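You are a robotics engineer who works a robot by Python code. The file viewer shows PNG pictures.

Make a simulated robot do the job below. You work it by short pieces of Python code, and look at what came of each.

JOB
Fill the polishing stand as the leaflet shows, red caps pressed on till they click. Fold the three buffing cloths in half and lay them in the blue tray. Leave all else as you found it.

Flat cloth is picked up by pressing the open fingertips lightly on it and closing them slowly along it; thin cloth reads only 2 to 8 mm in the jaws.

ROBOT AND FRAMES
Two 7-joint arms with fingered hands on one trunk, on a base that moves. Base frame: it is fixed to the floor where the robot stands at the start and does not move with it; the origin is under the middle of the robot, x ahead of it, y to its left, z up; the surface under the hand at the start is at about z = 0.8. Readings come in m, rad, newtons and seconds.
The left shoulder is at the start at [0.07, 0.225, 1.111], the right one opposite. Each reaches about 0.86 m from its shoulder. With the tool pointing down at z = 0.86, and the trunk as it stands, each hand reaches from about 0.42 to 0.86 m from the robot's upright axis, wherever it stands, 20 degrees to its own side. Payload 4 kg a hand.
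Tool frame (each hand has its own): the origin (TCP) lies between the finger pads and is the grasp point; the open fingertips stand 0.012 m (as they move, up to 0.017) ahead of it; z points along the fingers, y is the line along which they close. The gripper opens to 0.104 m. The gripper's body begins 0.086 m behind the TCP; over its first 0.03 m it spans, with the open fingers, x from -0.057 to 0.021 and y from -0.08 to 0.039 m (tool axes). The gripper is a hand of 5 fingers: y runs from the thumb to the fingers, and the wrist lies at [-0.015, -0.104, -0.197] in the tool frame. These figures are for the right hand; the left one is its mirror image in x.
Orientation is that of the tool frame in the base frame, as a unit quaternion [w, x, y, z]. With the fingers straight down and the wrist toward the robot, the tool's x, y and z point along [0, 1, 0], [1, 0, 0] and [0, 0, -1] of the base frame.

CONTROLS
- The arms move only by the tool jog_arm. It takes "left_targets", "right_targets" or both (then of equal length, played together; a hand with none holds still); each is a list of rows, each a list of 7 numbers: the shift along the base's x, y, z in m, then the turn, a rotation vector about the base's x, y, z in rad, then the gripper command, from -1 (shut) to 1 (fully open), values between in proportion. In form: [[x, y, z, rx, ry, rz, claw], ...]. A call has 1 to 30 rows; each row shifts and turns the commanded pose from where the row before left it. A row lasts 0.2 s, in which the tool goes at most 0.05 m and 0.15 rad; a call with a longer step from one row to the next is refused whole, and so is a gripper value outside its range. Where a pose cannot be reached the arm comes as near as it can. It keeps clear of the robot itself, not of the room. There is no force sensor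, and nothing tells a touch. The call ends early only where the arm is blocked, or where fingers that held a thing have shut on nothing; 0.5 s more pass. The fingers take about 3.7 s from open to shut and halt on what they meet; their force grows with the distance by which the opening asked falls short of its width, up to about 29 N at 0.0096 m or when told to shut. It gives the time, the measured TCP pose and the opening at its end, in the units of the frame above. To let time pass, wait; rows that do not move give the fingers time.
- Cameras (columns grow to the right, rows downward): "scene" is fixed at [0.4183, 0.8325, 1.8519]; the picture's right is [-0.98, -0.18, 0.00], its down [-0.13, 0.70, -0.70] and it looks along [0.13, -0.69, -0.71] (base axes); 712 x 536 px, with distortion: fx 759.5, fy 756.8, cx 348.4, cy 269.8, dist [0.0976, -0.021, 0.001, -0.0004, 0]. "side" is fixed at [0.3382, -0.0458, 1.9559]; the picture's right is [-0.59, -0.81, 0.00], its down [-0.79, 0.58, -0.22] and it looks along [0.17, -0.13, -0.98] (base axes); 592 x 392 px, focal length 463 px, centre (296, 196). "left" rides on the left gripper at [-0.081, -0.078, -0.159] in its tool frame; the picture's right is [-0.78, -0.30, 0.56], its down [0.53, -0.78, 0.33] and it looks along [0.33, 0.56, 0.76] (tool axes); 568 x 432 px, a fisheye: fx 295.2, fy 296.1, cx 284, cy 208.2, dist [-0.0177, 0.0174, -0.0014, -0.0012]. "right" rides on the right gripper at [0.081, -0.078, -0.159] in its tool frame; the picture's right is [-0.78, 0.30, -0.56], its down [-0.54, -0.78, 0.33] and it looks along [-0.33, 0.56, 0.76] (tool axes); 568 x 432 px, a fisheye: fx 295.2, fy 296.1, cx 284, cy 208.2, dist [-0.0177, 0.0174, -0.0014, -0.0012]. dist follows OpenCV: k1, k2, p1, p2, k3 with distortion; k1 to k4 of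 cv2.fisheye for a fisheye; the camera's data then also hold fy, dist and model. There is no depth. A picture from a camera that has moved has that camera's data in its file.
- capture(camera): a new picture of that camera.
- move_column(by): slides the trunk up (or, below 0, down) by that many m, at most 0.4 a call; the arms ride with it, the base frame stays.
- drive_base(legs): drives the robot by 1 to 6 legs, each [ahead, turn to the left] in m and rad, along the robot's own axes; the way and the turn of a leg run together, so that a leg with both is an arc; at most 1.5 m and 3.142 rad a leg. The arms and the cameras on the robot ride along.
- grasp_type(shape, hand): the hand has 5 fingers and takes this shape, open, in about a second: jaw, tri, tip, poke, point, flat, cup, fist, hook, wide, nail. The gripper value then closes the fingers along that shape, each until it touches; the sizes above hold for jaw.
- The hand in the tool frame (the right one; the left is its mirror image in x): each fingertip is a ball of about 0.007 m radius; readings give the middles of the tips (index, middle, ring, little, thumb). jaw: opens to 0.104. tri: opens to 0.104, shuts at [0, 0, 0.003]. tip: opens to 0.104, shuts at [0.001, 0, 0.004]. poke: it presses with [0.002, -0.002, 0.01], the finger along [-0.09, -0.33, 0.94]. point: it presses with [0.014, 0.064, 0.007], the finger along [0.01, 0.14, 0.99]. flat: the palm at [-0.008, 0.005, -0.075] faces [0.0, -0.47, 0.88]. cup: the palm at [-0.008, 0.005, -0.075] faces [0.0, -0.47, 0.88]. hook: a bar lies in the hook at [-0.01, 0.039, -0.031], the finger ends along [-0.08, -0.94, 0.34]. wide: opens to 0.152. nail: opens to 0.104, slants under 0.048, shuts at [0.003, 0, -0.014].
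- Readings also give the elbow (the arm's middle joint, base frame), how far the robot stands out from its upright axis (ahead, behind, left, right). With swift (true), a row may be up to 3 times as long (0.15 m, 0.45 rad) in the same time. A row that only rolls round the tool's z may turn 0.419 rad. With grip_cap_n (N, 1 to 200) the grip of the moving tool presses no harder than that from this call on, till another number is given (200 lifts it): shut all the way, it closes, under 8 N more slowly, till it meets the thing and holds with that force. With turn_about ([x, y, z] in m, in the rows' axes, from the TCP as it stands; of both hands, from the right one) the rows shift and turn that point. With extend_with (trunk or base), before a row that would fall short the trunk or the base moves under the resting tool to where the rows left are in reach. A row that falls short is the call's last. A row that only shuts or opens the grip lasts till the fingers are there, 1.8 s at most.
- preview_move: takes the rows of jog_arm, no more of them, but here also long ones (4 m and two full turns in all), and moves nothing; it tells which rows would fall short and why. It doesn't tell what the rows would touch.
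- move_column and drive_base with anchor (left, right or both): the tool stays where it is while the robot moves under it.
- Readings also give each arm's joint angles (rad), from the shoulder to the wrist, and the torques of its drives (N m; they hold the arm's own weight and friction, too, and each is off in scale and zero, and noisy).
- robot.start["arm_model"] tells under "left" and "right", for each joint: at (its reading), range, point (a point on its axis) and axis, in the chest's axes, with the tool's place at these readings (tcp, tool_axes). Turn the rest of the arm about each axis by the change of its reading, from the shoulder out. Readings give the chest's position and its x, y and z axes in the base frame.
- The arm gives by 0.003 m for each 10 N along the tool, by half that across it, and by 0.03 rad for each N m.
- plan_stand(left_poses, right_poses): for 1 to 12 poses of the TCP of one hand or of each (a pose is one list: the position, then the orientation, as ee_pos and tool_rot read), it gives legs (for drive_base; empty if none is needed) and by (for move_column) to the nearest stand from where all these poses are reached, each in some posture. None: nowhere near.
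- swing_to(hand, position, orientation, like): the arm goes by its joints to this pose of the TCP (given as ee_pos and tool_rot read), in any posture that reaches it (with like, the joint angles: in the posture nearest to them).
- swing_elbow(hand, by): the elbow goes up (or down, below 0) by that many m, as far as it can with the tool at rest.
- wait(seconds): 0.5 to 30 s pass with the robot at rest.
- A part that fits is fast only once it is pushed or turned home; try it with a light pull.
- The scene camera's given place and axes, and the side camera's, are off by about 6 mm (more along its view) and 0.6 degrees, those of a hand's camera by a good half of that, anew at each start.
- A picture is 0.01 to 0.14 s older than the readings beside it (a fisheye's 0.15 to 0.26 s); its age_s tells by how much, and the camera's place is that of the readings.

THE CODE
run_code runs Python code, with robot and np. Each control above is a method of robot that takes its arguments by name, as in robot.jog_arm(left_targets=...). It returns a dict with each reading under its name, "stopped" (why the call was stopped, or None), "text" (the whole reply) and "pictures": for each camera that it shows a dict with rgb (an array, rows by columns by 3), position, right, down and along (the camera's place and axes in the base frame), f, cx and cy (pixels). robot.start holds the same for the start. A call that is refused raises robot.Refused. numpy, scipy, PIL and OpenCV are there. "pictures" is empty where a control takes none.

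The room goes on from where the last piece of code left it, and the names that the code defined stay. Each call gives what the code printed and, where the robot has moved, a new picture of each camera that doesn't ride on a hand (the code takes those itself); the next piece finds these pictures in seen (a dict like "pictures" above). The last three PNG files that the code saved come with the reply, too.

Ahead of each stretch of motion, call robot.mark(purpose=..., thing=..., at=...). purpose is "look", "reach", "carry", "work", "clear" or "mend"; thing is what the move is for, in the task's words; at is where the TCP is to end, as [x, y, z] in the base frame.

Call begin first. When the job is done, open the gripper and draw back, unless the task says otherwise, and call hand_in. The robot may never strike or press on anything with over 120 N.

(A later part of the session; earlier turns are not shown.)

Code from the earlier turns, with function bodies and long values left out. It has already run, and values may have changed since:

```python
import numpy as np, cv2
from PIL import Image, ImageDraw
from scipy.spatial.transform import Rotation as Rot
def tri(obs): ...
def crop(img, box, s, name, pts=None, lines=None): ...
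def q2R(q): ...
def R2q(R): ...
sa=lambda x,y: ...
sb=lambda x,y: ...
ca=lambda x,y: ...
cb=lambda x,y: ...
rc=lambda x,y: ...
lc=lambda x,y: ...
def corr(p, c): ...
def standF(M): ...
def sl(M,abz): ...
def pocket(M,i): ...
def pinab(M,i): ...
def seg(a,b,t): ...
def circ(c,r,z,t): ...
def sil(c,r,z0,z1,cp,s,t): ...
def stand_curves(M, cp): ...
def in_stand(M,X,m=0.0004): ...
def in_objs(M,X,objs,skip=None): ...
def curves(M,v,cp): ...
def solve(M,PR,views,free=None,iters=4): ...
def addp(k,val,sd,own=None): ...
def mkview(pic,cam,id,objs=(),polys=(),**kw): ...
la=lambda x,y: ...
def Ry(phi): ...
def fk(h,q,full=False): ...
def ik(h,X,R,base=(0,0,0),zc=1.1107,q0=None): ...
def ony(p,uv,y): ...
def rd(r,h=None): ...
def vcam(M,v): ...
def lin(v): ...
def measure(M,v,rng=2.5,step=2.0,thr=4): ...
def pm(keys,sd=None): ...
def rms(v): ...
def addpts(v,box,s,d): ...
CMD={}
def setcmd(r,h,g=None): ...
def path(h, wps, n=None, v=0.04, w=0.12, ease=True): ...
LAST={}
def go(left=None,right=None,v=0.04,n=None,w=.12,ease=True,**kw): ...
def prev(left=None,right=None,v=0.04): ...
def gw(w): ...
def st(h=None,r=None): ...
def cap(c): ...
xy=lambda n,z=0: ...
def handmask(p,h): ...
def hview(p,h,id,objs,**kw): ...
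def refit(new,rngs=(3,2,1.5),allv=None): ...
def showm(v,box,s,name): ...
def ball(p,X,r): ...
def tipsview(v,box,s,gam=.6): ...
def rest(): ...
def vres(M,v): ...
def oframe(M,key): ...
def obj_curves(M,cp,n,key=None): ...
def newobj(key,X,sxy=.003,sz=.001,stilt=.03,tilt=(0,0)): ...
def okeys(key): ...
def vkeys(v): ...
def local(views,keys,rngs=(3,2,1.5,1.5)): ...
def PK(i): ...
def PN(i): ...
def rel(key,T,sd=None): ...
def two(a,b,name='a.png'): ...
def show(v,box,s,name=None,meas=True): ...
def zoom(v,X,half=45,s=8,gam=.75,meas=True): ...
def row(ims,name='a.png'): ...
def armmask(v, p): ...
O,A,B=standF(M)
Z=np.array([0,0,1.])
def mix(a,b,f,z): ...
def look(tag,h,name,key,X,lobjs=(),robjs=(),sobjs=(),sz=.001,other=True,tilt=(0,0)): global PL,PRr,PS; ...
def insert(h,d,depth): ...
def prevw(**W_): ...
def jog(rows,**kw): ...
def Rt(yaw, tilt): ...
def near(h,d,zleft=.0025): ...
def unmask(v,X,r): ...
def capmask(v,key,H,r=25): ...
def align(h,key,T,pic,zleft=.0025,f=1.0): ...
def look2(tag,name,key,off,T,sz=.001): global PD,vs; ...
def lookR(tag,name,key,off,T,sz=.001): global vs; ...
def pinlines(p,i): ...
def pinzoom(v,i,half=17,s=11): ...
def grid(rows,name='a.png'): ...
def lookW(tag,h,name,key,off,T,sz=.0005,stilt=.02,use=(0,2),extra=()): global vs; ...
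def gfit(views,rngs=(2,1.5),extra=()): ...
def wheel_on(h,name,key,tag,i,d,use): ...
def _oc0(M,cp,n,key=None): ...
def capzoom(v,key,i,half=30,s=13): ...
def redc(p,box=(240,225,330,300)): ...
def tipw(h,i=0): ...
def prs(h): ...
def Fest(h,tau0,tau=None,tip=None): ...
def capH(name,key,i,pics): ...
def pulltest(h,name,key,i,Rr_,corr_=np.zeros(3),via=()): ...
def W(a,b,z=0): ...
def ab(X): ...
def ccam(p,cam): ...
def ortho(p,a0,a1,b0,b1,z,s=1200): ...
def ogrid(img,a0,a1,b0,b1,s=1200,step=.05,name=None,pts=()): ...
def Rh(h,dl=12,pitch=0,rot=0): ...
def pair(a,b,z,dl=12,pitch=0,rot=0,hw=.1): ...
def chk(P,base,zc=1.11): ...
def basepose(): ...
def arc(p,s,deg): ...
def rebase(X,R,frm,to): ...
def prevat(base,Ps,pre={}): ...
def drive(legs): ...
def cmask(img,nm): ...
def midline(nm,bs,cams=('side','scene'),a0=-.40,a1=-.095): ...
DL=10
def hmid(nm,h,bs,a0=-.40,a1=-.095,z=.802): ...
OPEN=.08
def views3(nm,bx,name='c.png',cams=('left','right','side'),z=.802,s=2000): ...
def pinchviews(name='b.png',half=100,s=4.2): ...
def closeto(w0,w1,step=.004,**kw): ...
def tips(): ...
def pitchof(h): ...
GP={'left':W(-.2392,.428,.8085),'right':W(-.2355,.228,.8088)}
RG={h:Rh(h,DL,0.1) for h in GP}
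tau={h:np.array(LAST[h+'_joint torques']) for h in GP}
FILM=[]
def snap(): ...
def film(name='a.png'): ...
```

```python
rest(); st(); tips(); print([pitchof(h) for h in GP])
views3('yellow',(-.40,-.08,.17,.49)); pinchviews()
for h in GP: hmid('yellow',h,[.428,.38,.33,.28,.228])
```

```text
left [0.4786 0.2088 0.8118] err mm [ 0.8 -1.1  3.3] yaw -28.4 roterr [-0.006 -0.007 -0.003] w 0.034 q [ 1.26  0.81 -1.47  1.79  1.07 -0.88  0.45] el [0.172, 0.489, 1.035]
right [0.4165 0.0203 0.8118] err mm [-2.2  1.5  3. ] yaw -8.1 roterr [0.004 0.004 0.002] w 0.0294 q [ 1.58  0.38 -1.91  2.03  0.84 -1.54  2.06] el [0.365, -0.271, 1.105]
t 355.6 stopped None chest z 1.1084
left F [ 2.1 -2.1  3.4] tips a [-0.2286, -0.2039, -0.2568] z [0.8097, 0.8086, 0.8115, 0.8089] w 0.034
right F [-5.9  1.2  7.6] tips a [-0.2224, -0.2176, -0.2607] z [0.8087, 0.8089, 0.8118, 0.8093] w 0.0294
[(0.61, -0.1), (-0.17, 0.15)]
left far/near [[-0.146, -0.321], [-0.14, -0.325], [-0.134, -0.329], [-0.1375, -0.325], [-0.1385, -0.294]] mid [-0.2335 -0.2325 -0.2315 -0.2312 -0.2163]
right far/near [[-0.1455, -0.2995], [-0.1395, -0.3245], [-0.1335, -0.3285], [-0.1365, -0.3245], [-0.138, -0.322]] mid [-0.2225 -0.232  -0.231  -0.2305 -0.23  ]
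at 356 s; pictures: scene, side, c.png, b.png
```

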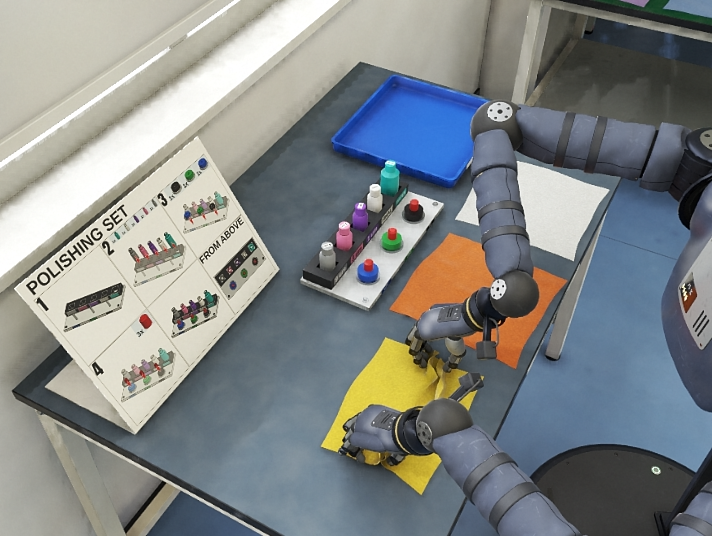

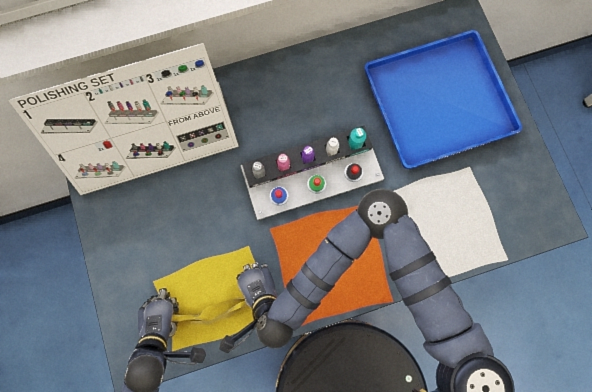

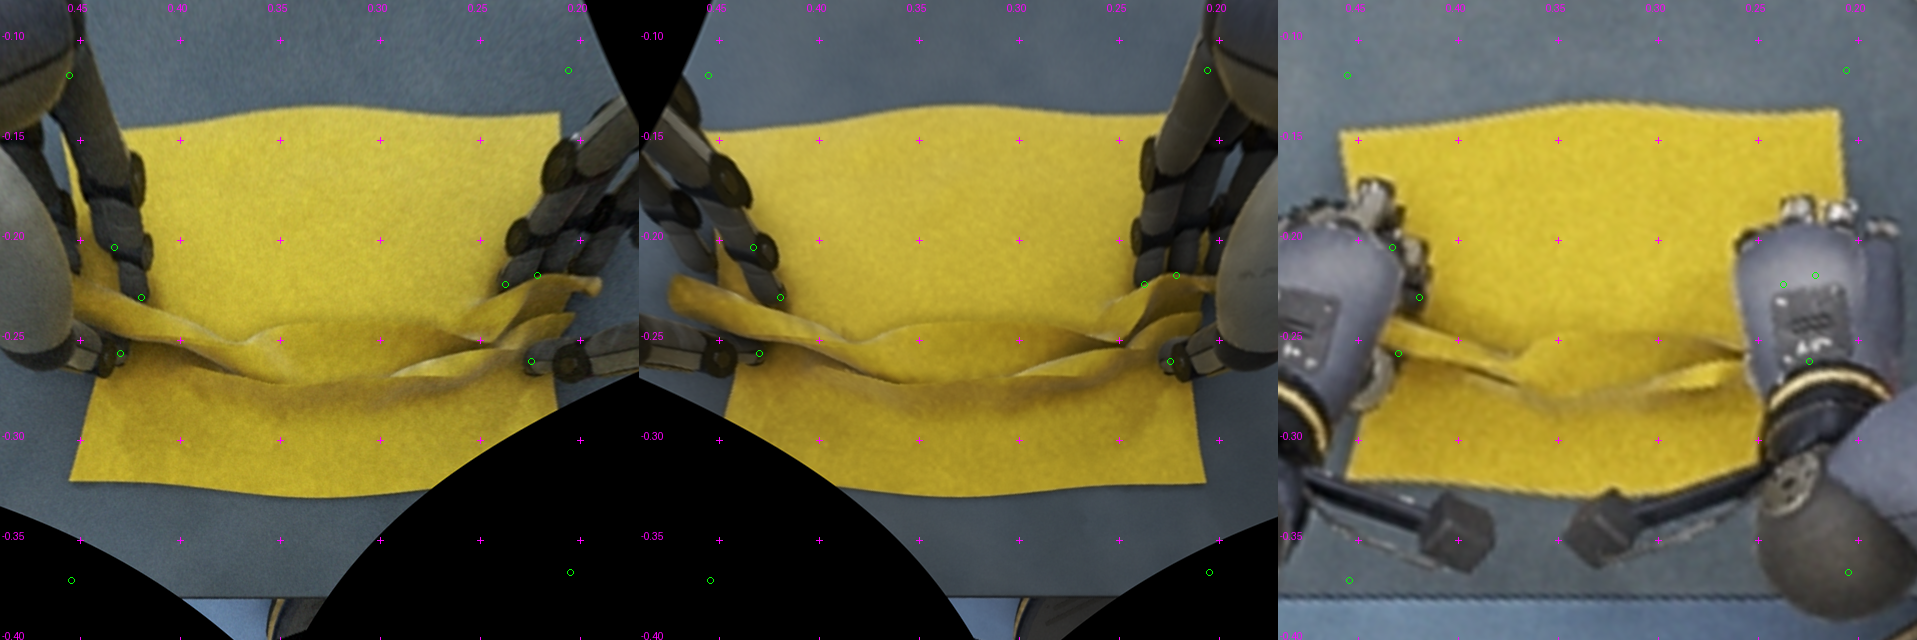

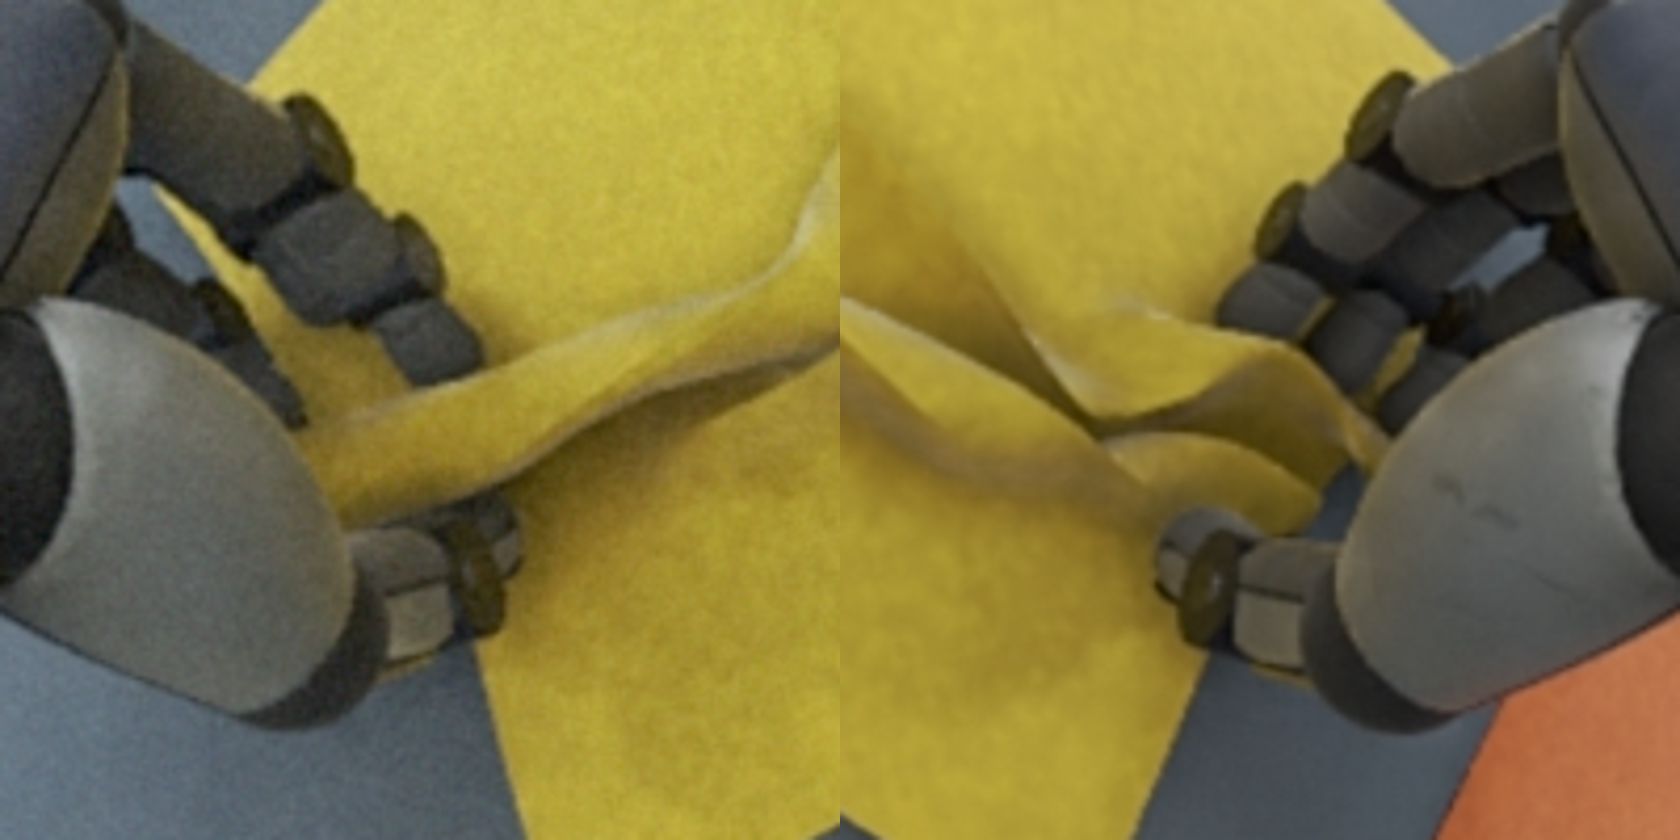

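```python
try: jog({h:[[0,0,0,0,0,0,-1]] for h in GP},grip_cap_n=14)
except RuntimeError as e: print(e)
print(LAST['time_s'],LAST['left_width'],LAST['right_width'])
rest(); st(); tips(); print([pitchof(h) for h in GP]); print(LAST['left_fingertips'],LAST['right_fingertips'])
views3('yellow',(-.40,-.08,.17,.49)); pinchviews()
for h in GP: hmid('yellow',h,[.428,.38,.33,.28,.228])
```

```text
356.4 0.0248 0.02
left [0.4792 0.2089 0.8112] err mm [ 1.4 -1.   2.8] yaw -28.3 roterr [-0.007 -0.005 -0.001] w 0.0184 q [ 1.26  0.81 -1.47  1.79  1.07 -0.89  0.45] el [0.172, 0.489, 1.036]
right [0.4206 0.0198 0.8114] err mm [1.9 1.  2.7] yaw -8.3 roterr [ 0.003 -0.01  -0.001] w 0.0132 q [ 1.58  0.38 -1.92  2.03  0.82 -1.55  2.06] el [0.365, -0.271, 1.105]
t 357.1 stopped None chest z 1.1085
left F [ 2.7 -2.2  3. ] tips a [-0.2339, -0.2148, -0.2457] z [0.8085, 0.81, 0.8116, 0.8107] w 0.0184
right F [3.3 0.7 3.9] tips a [-0.2228, -0.2216, -0.2377] z [0.8096, 0.8085, 0.8113, 0.8116] w 0.0132
[(0.55, -0.2), (0.64, 0.21)]
[[-0.0068, 0.0049, 0.0028], [0.011, 0.0211, 0.0014], [0.0266, 0.0107, -0.0004], [0.0433, 0.0372, -0.0118], [-0.0012, -0.0081, 0.0004]] [[0.0052, 0.0123, 0.002], [-0.0113, 0.0106, 0.003], [-0.0265, 0.0091, 0.0001], [-0.0415, 0.0099, -0.0119], [0.0015, -0.0034, -0.0002]]
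left far/near [[-0.1555, -0.313], [-0.148, -0.315], [-0.1405, -0.3175], [-0.1435, -0.31], [-0.1425, -0.2925]] mid [-0.2342 -0.2315 -0.229  -0.2268 -0.2175]
right far/near [[-0.1555, -0.2955], [-0.148, -0.3155], [-0.141, -0.318], [-0.1435, -0.31], [-0.246, -0.302]] mid [-0.2255 -0.2318 -0.2295 -0.2268 -0.274 ]
at 357 s; pictures: scene, side, c.png, b.png
```

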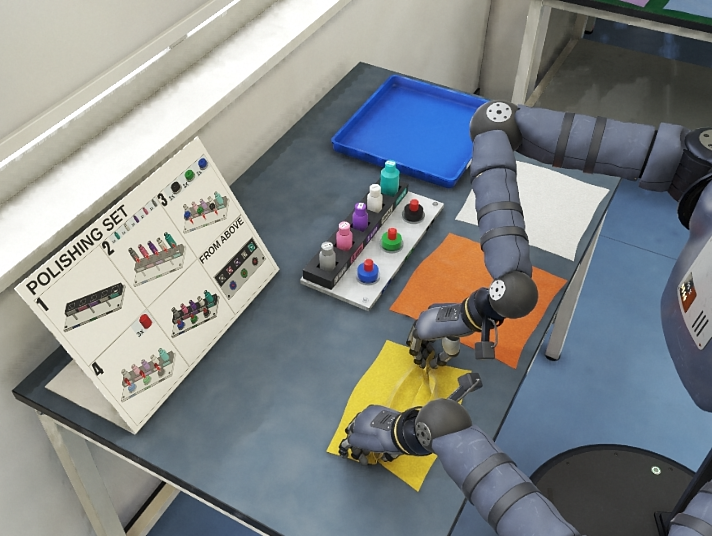

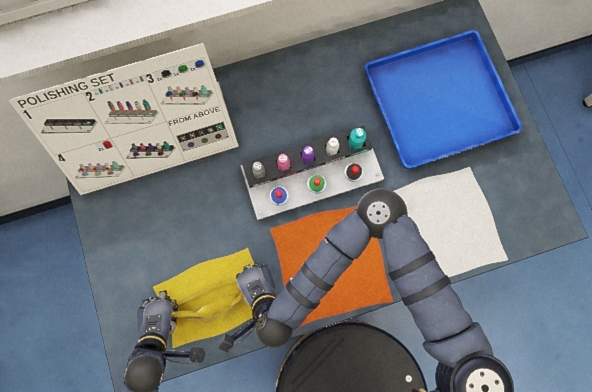

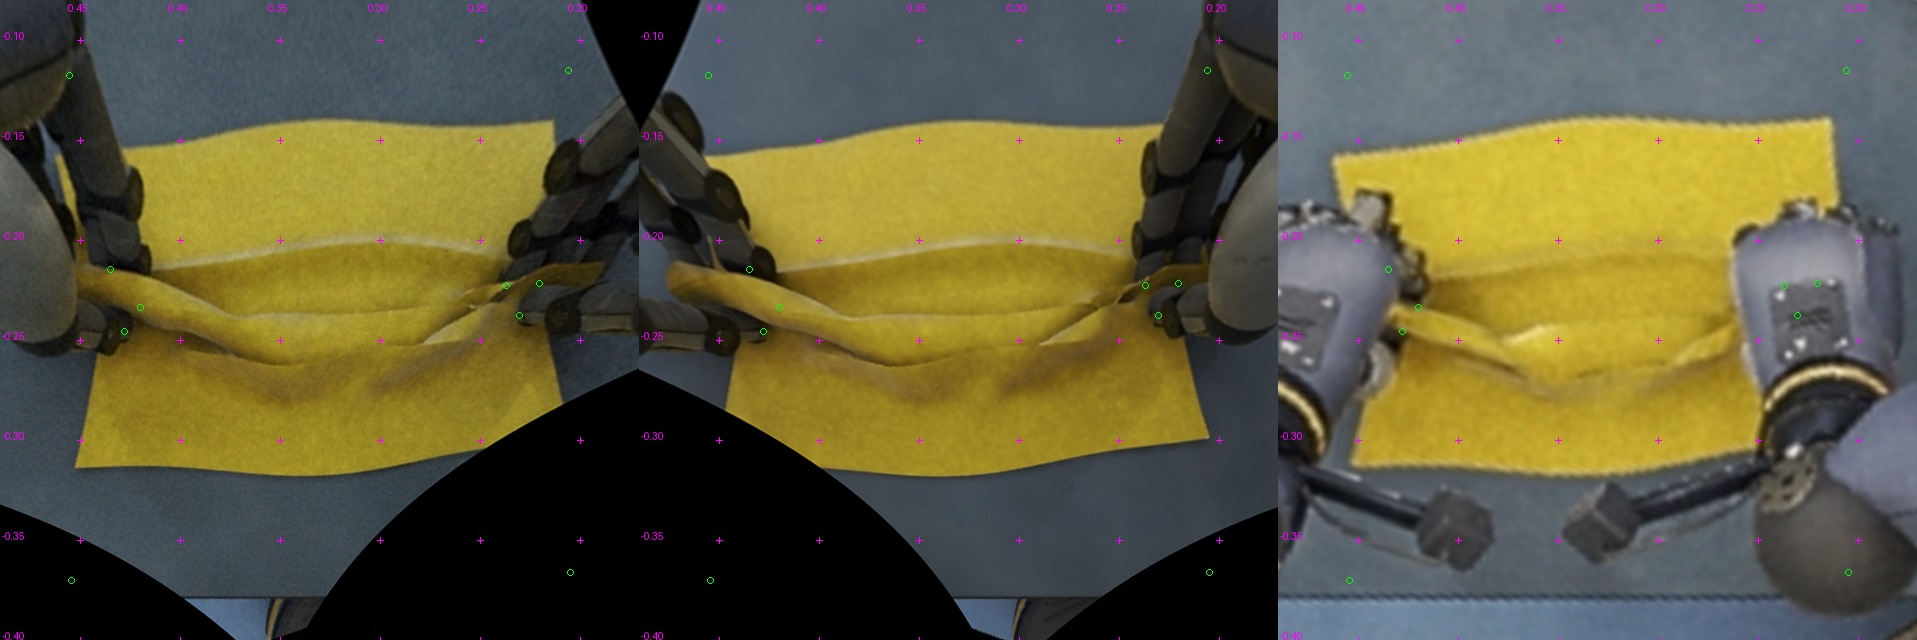

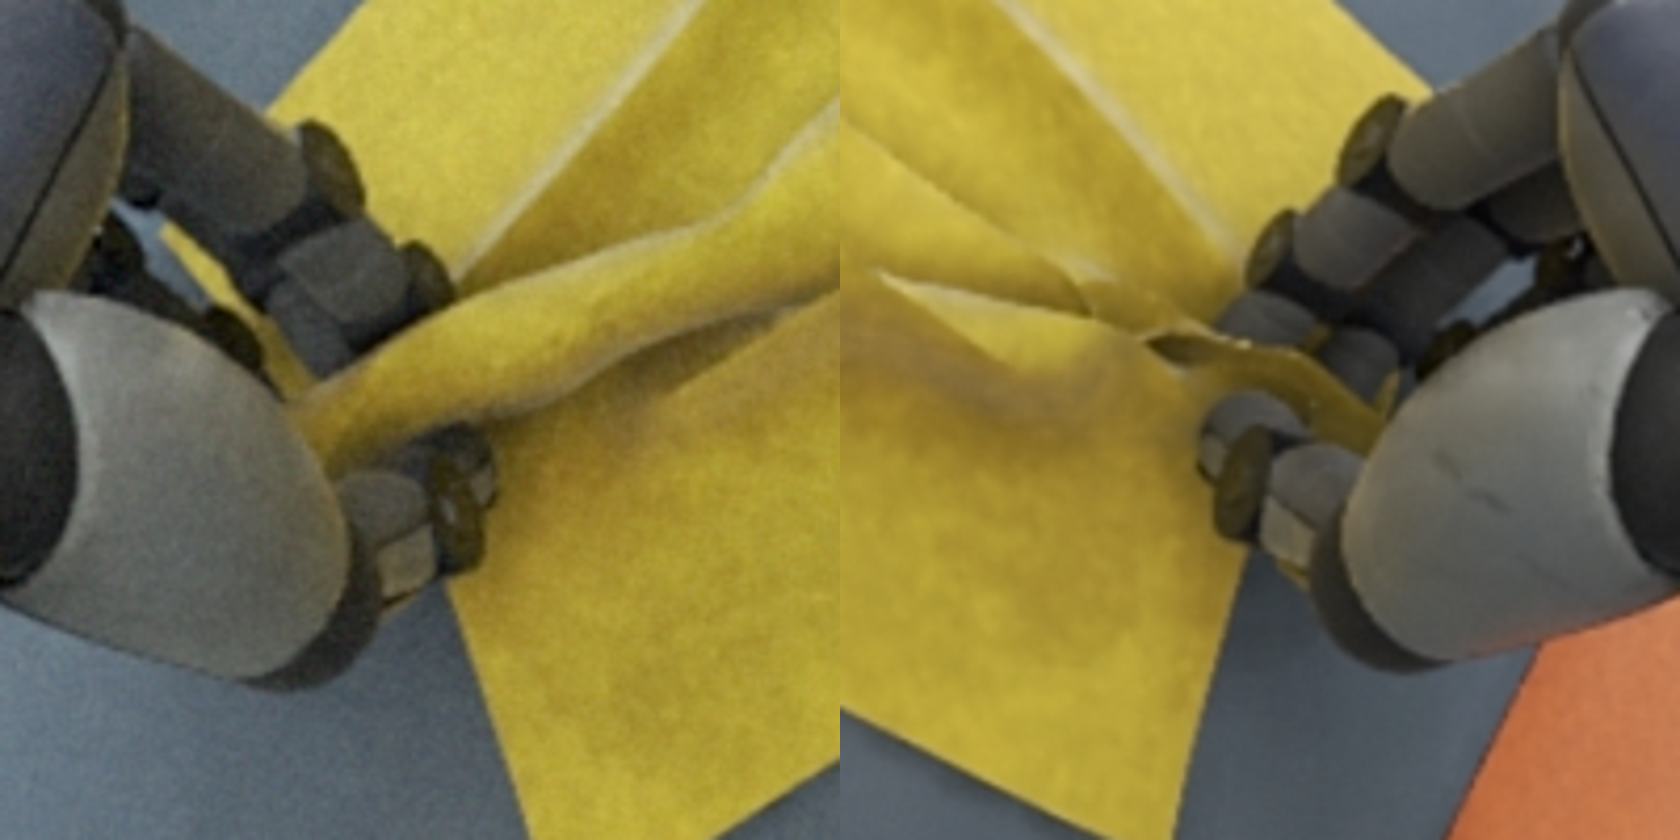

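```python
r=robot.wait(seconds=.8); LAST.update(r); print(LAST['left_width'],LAST['right_width'])
UP={'left':W(-.236,.429,.93),'right':W(-.234,.227,.93)}
robot.mark(purpose='work',thing='yellow buffing cloth',at=UP['right'].tolist())
try:
    go(**{h:[(GP[h]+.012*Z,None,None)] for h in GP},v=.004,ease=False); print(LAST['left_width'],LAST['right_width'])
    go(**{h:[(UP[h],None,None)] for h in GP},v=.014)
except RuntimeError as e: print(e)
rest(); st(); print(LAST['left_fingertips'],LAST['right_fingertips'])
PL=cap('left'); PRr=cap('right'); row([Image.fromarray(p['rgb']).resize((852,648),Image.LANCZOS) for p in(PL,PRr)])
PS=cap('scene'); crop(PS['rgb'],(290,260,520,480),4,'b.png')
```

```text
0.0116 0.01
0.007 0.0078
left [0.4817 0.2104 0.9292] err mm [ 0.5  0.5 -0.8] yaw -28.3 roterr [-0.004  0.001 -0.001] w 0.0059 q [ 1.46  0.82 -1.37  1.82  1.29 -1.1   0.4 ] el [0.18, 0.493, 1.085]
right [0.4207 0.0183 0.93  ] err mm [0.8 0.9 0. ] yaw -8.2 roterr [ 0.    -0.001  0.001] w 0.0043 q [ 1.79  0.43 -1.74  2.08  1.11 -1.65  1.94] el [0.355, -0.286, 1.173]
t 362.3 stopped None chest z 1.1079
[[-0.0045, 0.0049, 0.0054], [0.0114, 0.0134, 0.0018], [0.0262, 0.0035, 0.0008], [0.0433, 0.0217, -0.0119], [0.0028, -0.0058, 0.0004]] [[0.0074, 0.011, 0.0046], [-0.0106, 0.0093, 0.0042], [-0.0286, 0.0042, -0.0003], [-0.0432, 0.0053, -0.0121], [0.0024, -0.0043, 0.0008]]
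at 363 s; pictures: scene, side, a.png, b.png
```

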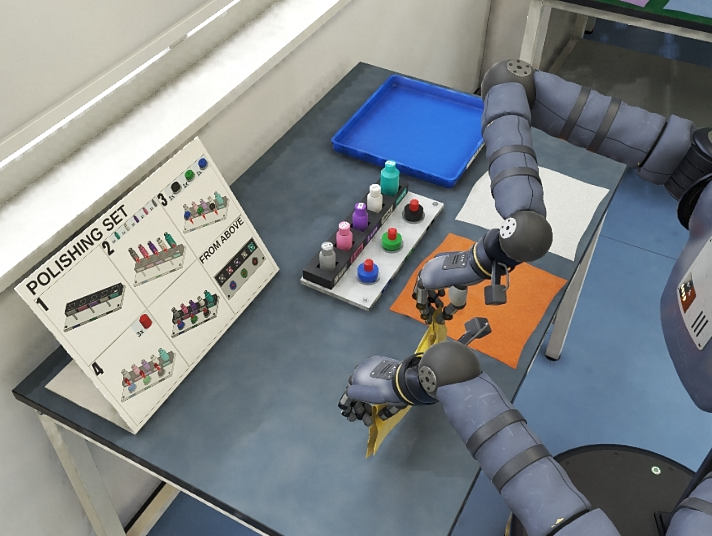

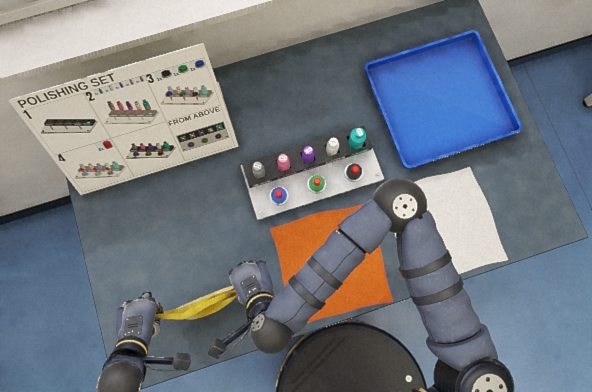

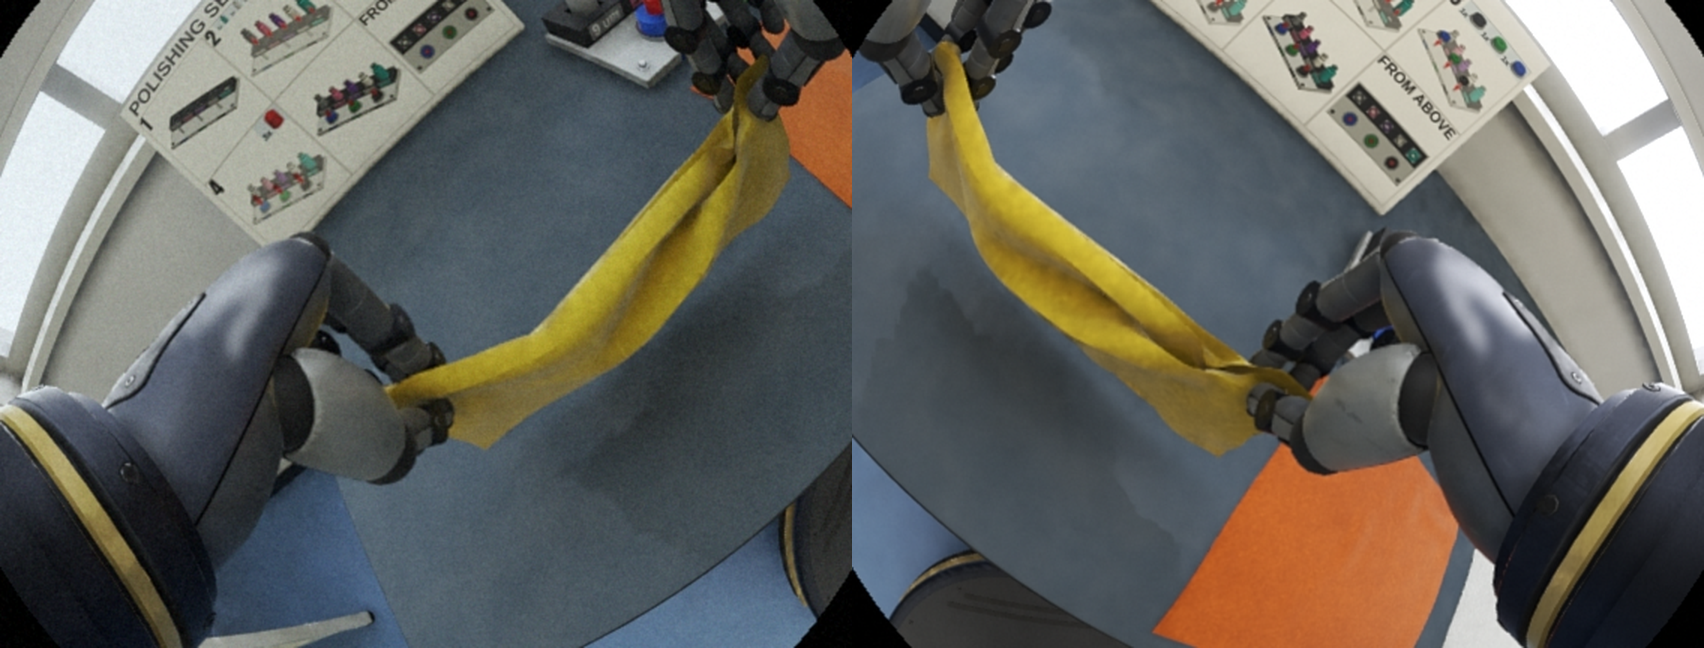

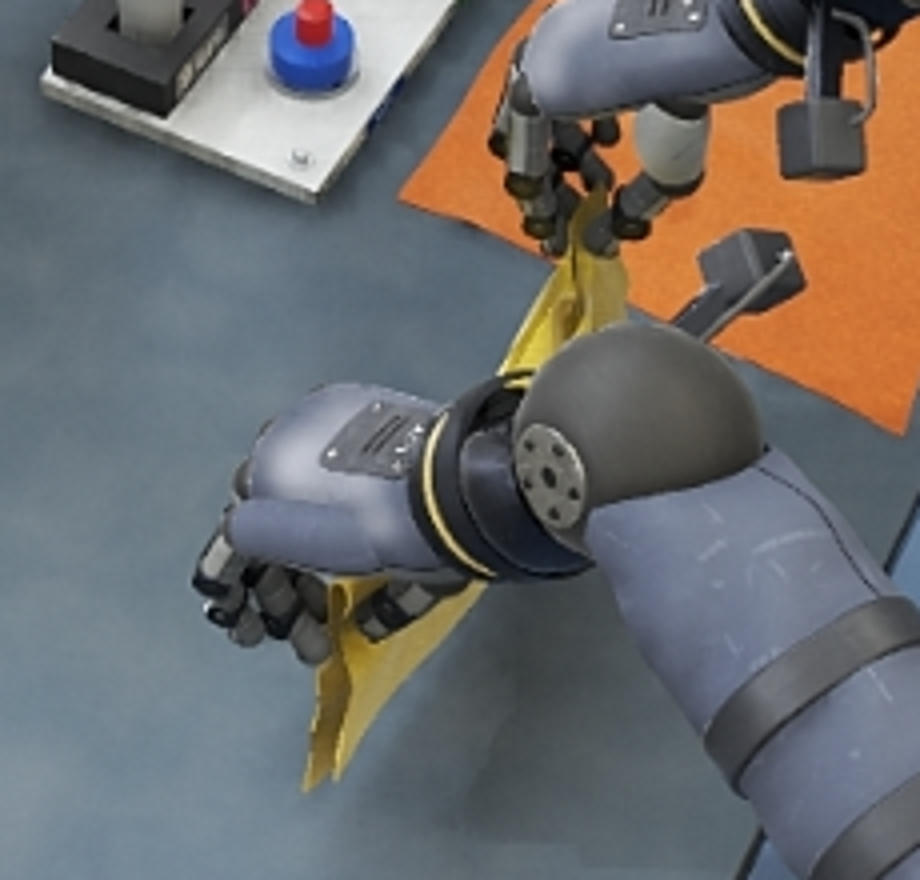

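```python
robot.mark(purpose='carry',thing='yellow buffing cloth',at=W(.02,-.493,.832).tolist())
go(**{h:[(CMD[h]['p']+.09*Z,None,None)] for h in GP},v=.025)
print(LAST['left_width'],LAST['right_width'])
drive([(0,-62),(.128,17)]); st()
for h in GP: print(ab(CMD[h]['p']))
PL=cap('left'); PRr=cap('right'); row([Image.fromarray(p['rgb']).resize((852,648),Image.LANCZOS) for p in(PL,PRr)])
```

```text
0.0035 0.0043
base [ -0.572   0.001 -18.437] stopped None
left [ 0.5599 -0.325   1.0196] err mm [0. 0. 0.] yaw -73.1 roterr [0. 0. 0.] w 0.003 q [ 1.62  0.78 -1.3   1.77  1.44 -1.26  0.38] el [0.548, 0.077, 1.126]
right [ 0.3806 -0.418   1.0203] err mm [0. 0. 0.] yaw -53.2 roterr [0. 0. 0.] w 0.0046 q [ 1.93  0.44 -1.59  2.02  1.3  -1.73  1.82] el [0.107, -0.582, 1.217]
t 369.4 stopped None chest z 1.1082
[ 0.0061 -0.0544]
[-0.1351 -0.1988]
at 370 s; pictures: scene, side, a.png
```

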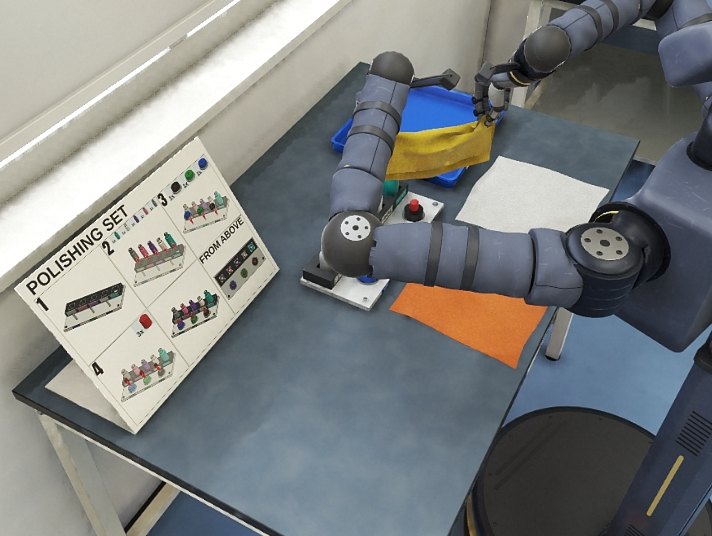

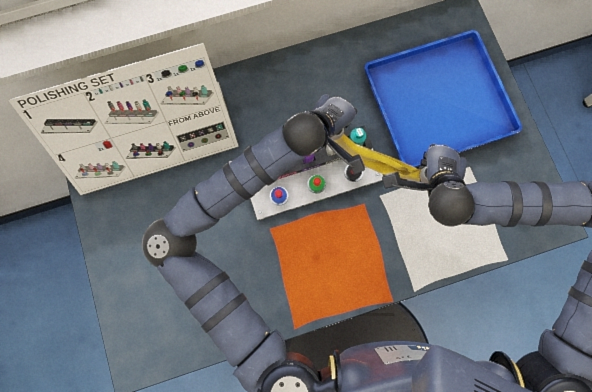

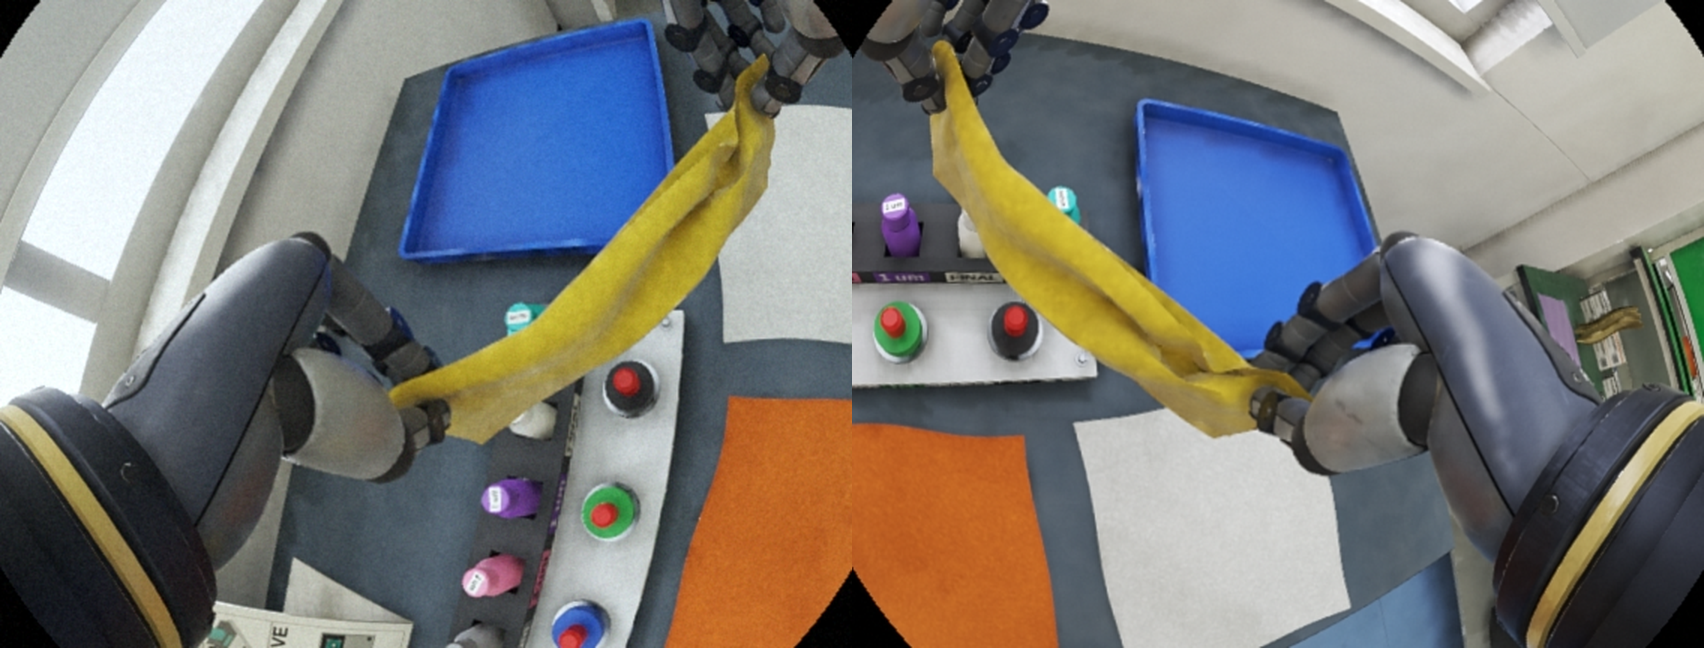

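```python
from scipy.interpolate import PchipInterpolator
def pairstate():
    l,r_=ab(CMD['left']['p']),ab(CMD['right']['p']); c=(l+r_)/2; d_=l-r_
    rot=np.degrees(np.arctan2(-d_[0],d_[1])); zz=(CMD['left']['R'][:,2]+CMD['right']['R'][:,2])/2
    fw=Rot.from_euler('z',rot,degrees=True).apply(A)
    return np.array([c[0],c[1],(CMD['left']['p'][2]+CMD['right']['p'][2])/2,rot,np.degrees(np.arctan2(zz@fw,-zz[2])),np.linalg.norm(d_)/2])
def pairrows(wps,v=.025,w=.08,g=None,ease=True):
    # wps: (a,b,z,rot,pitch,halfwidth[,grip])
    S=[np.r_[pairstate(),CMD['left']['g']]]
    for x in wps: S.append(np.r_[x,S[-1][6]] if len(x)==6 else np.array(x,float))
    S=np.array(S); D=np.diff(S,axis=0)
    dd=np.maximum(np.maximum((np.linalg.norm(D[:,:3],axis=1)+abs(np.radians(D[:,3]))*.05)/v,np.radians(np.hypot(D[:,3],D[:,4]))/w),.3); s=np.r_[0,np.cumsum(dd)]
    N=max(2,int(np.ceil(s[-1]*(1.15 if ease else 1)))); u=np.linspace(0,1,N+1)
    if ease and N>2: u=u-.55*np.sin(2*np.pi*u)/(2*np.pi)*min(1,4/N+.1)
    X=PchipInterpolator(s,S)(np.clip(u*s[-1],0,s[-1])); out={}
    for h in('left','right'):
        Ps=[pair(x[0],x[1],x[2],DL,x[4],x[3],x[5])[h] for x in X]
        e=CMD[h]['p']-Ps[0][0]; eR=Rot.from_matrix(CMD[h]['R']@Ps[0][1].T).as_rotvec()
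        P_=np.array([p+e*(1-t) for (p,_),t in zip(Ps,u)]); Q=Rot.from_matrix([Rot.from_rotvec(eR*(1-t)).as_matrix()@R for (_,R),t in zip(Ps,u)])
        out[h]=np.c_[np.diff(P_,axis=0),(Q[1:]*Q[:-1].inv()).as_rotvec(),np.clip(X[1:,6],-1,1)]
    return out
def prevrows(rows): print(robot.preview_move(**{h+'_targets':x[:30].tolist() for h,x in rows.items()})['text'][:500])
print(pairstate()); HW=pairstate()[5]; TB=-.393
wp=[(.03,-.27,1.015,-20,14,HW),(.125,TB+.01,.97,-2,28,HW),(.145,TB,.925,0,30,HW)]
rows=pairrows(wp,v=.025); print(len(rows['left'])); prevrows(rows)
```

```text
[ -0.0645  -0.1266   1.02   -44.3524   0.0655   0.101 ]
20
every row is in reach
left fingertips at the last pose, as now bent (base frame): [[0.623, -0.599, 0.923], [0.632, -0.589, 0.929], [0.632, -0.571, 0.928], [0.635, -0.556, 0.941], [0.616, -0.587, 0.921]]
right fingertips at the last pose, as now bent (base frame): [[0.567, -0.782, 0.926], [0.563, -0.798, 0.927], [0.554, -0.814, 0.929], [0.547, -0.827, 0.941], [0.55, -0.785, 0.921]]
at 371 s; pictures: scene, side
```

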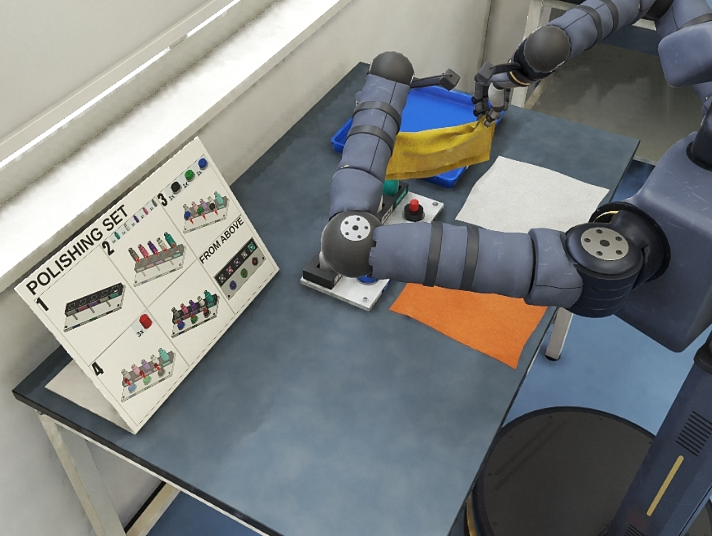

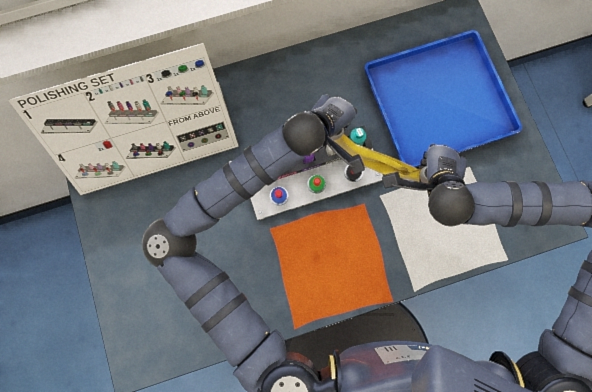

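```python
jog(rows); st()
PL=cap('left'); PRr=cap('right'); row([Image.fromarray(p['rgb']).resize((852,648),Image.LANCZOS) for p in(PL,PRr)])
PS=cap('scene'); crop(PS['rgb'],(310,20,520,200),5,'b.png')
```

```text
left [ 0.6172 -0.5941  0.9249] err mm [-0.2  0.1 -0.1] yaw -29.8 roterr [-0.005 -0.    -0.003] w 0.0027 q [ 1.48 -0.13 -1.63  0.82  0.37 -1.15  1.41] el [0.44, -0.195, 1.076]
right [ 0.5547 -0.7857  0.9246] err mm [ 0.5  0.3 -0.4] yaw -6.9 roterr [-0.     0.001 -0.003] w 0.0046 q [ 1.38  0.5  -1.29  0.69  1.87 -0.47 -0.71] el [0.101, -0.601, 1.055]
t 375.2 stopped None chest z 1.1075
at 375 s; pictures: scene, side, a.png, b.png
```

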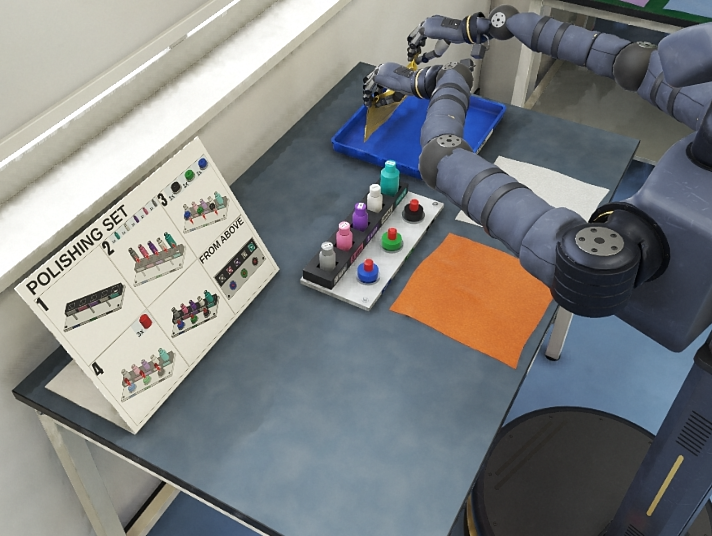

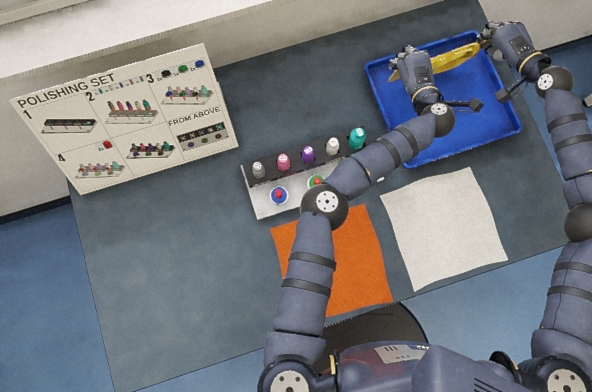

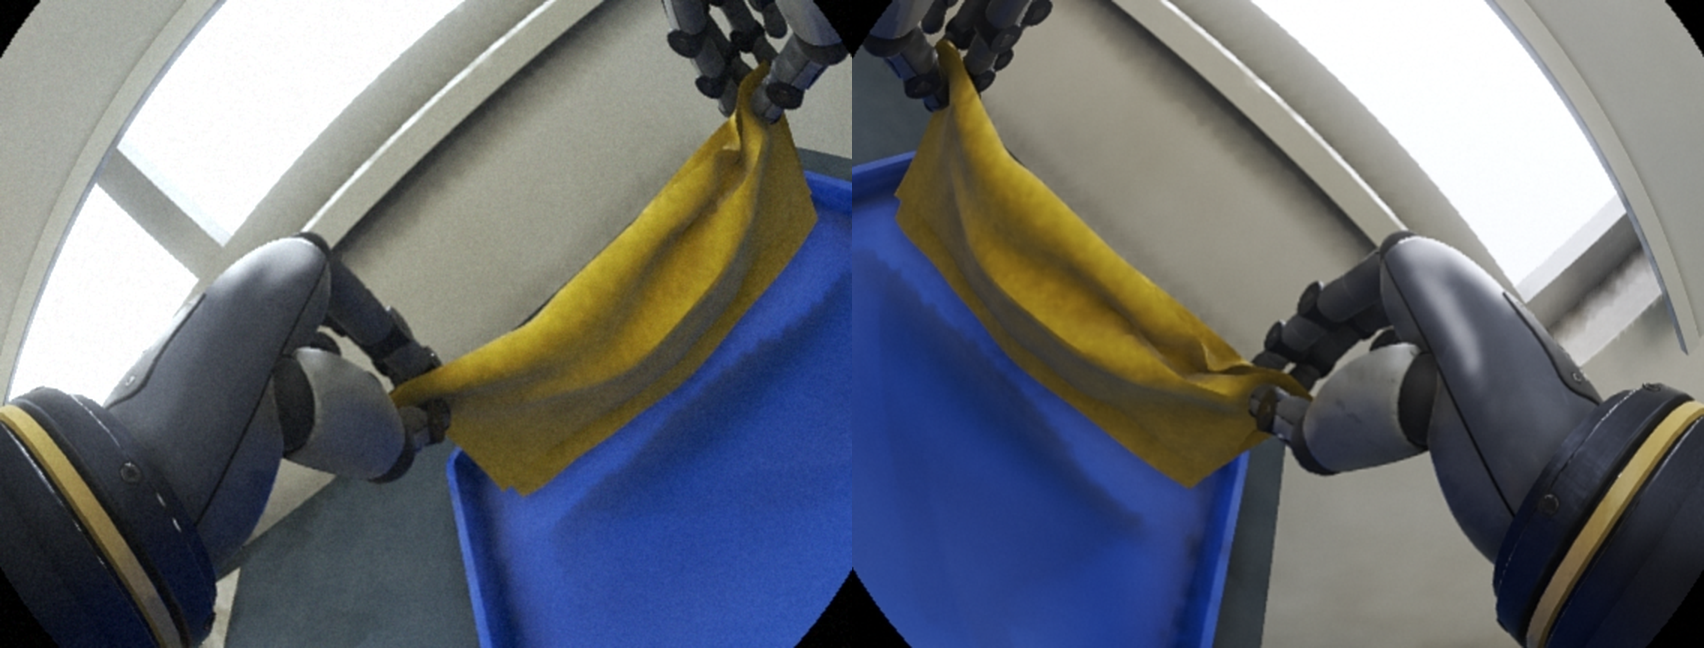

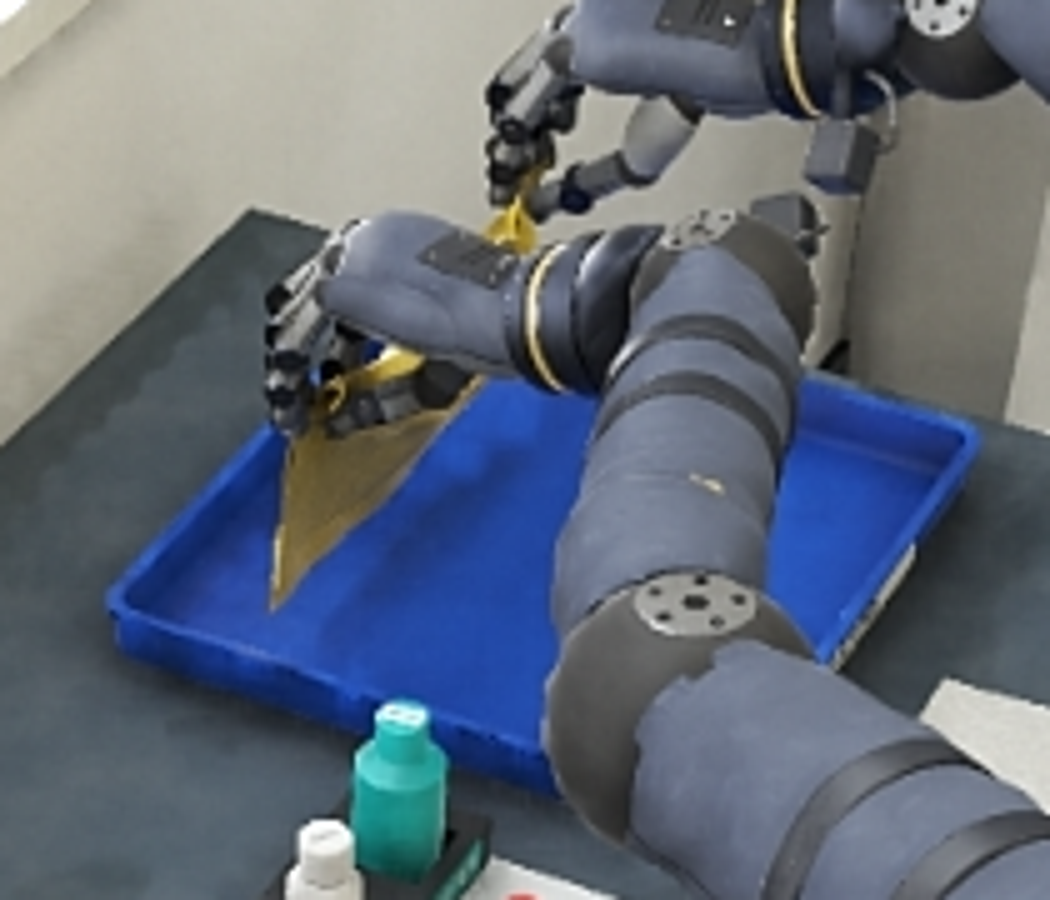

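```python
cl,cr_=ccam(PL,'left'),ccam(PRr,'right')
for nm,ul,ur in(('L corner',(523,495),(900-852,222)),('L corner2',(503,490),(894-852,197)),('R corner',(816,218),(1192-852,487))):
    X,e=tri([(cl,np.array(ul)/1.5),(cr_,np.array(ur)/1.5)]); print(nm,ab(X),X[2],e)
wp=[(.138,TB,.893,0,30,HW),(.10,TB,.873,0,30,HW),(.06,TB,.85,0,30,HW),(.022,TB,.832,0,30,HW)]
rows=pairrows(wp,v=.012); print(len(rows['left'])); prevrows(rows)
```

```text
L corner [ 0.1773 -0.2625] 0.8055704652799413 [array([-0.8, -1.4]), array([-1.2,  1.1])]
L corner2 [ 0.1625 -0.2644] 0.8343183810805838 [array([-0. , -0.1]), array([-0.1,  0.1])]
R corner [ 0.1614 -0.5171] 0.8257525987524031 [array([-0.6, -0.7]), array([-0.6,  0.7])]
16
every row is in reach
left fingertips at the last pose, as now bent (base frame): [[0.506, -0.56, 0.83], [0.515, -0.551, 0.836], [0.515, -0.532, 0.835], [0.518, -0.517, 0.848], [0.499, -0.549, 0.828]]
right fingertips at the last pose, as now bent (base frame): [[0.45, -0.743, 0.833], [0.446, -0.76, 0.834], [0.436, -0.775, 0.836], [0.429, -0.788, 0.848], [0.434, -0.746, 0.828]]
at 375 s; pictures: scene, side
```

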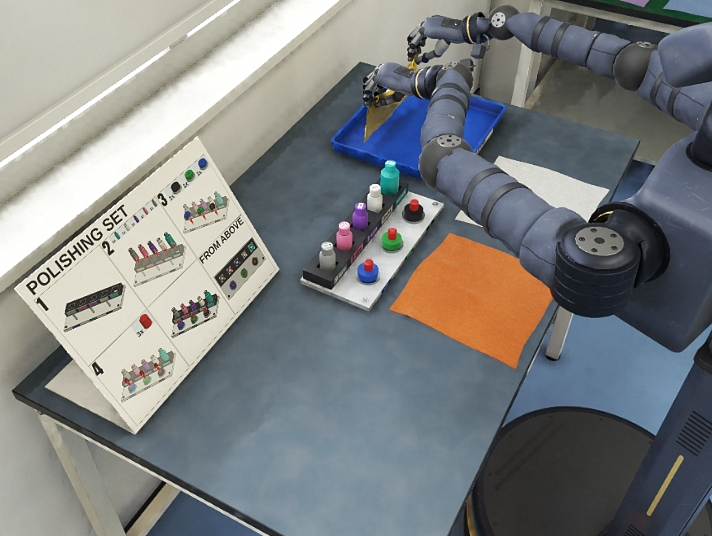

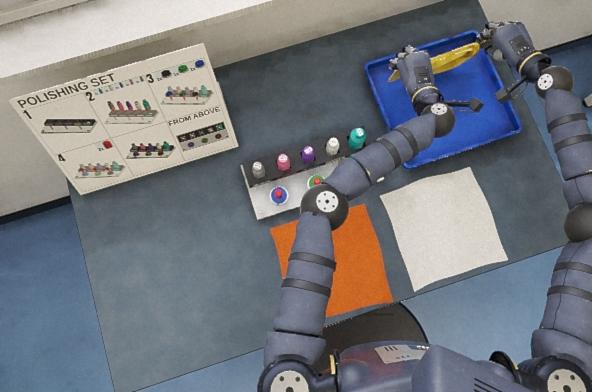

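```python
wp=[(.138,TB,.898,0,30,HW),(.10,TB,.876,0,30,HW),(.06,TB,.851,0,30,HW),(.022,TB,.832,0,30,HW)]
jog(pairrows(wp,v=.012)); st()
def hands(name='a.png'):
    global PL,PRr
    PL=cap('left'); PRr=cap('right'); row([Image.fromarray(p['rgb']).resize((852,648),Image.LANCZOS) for p in(PL,PRr)],name)
hands(); PS=cap('scene'); crop(PS['rgb'],(310,20,520,200),5,'b.png')
TBX=(-.09,.25,-.58,-.21); views3(None,TBX,z=.806,s=1700)
```

```text
left [ 0.5012 -0.5555  0.8317] err mm [ 0.6  0.2 -0.3] yaw -29.8 roterr [-0.005 -0.    -0.003] w 0.0027 q [ 1.23 -0.09 -1.62  1.21  0.09 -1.48  1.59] el [0.436, -0.175, 1.0]
right [ 0.4383 -0.7477  0.8311] err mm [ 0.9 -0.2 -0.9] yaw -6.4 roterr [-0.002  0.002  0.004] w 0.0046 q [ 1.25  0.91 -1.56  1.31  1.64 -0.13 -0.3 ] el [-0.033, -0.635, 1.04]
t 379.1 stopped None chest z 1.1086
at 379 s; pictures: scene, side, a.png, b.png, c.png
```

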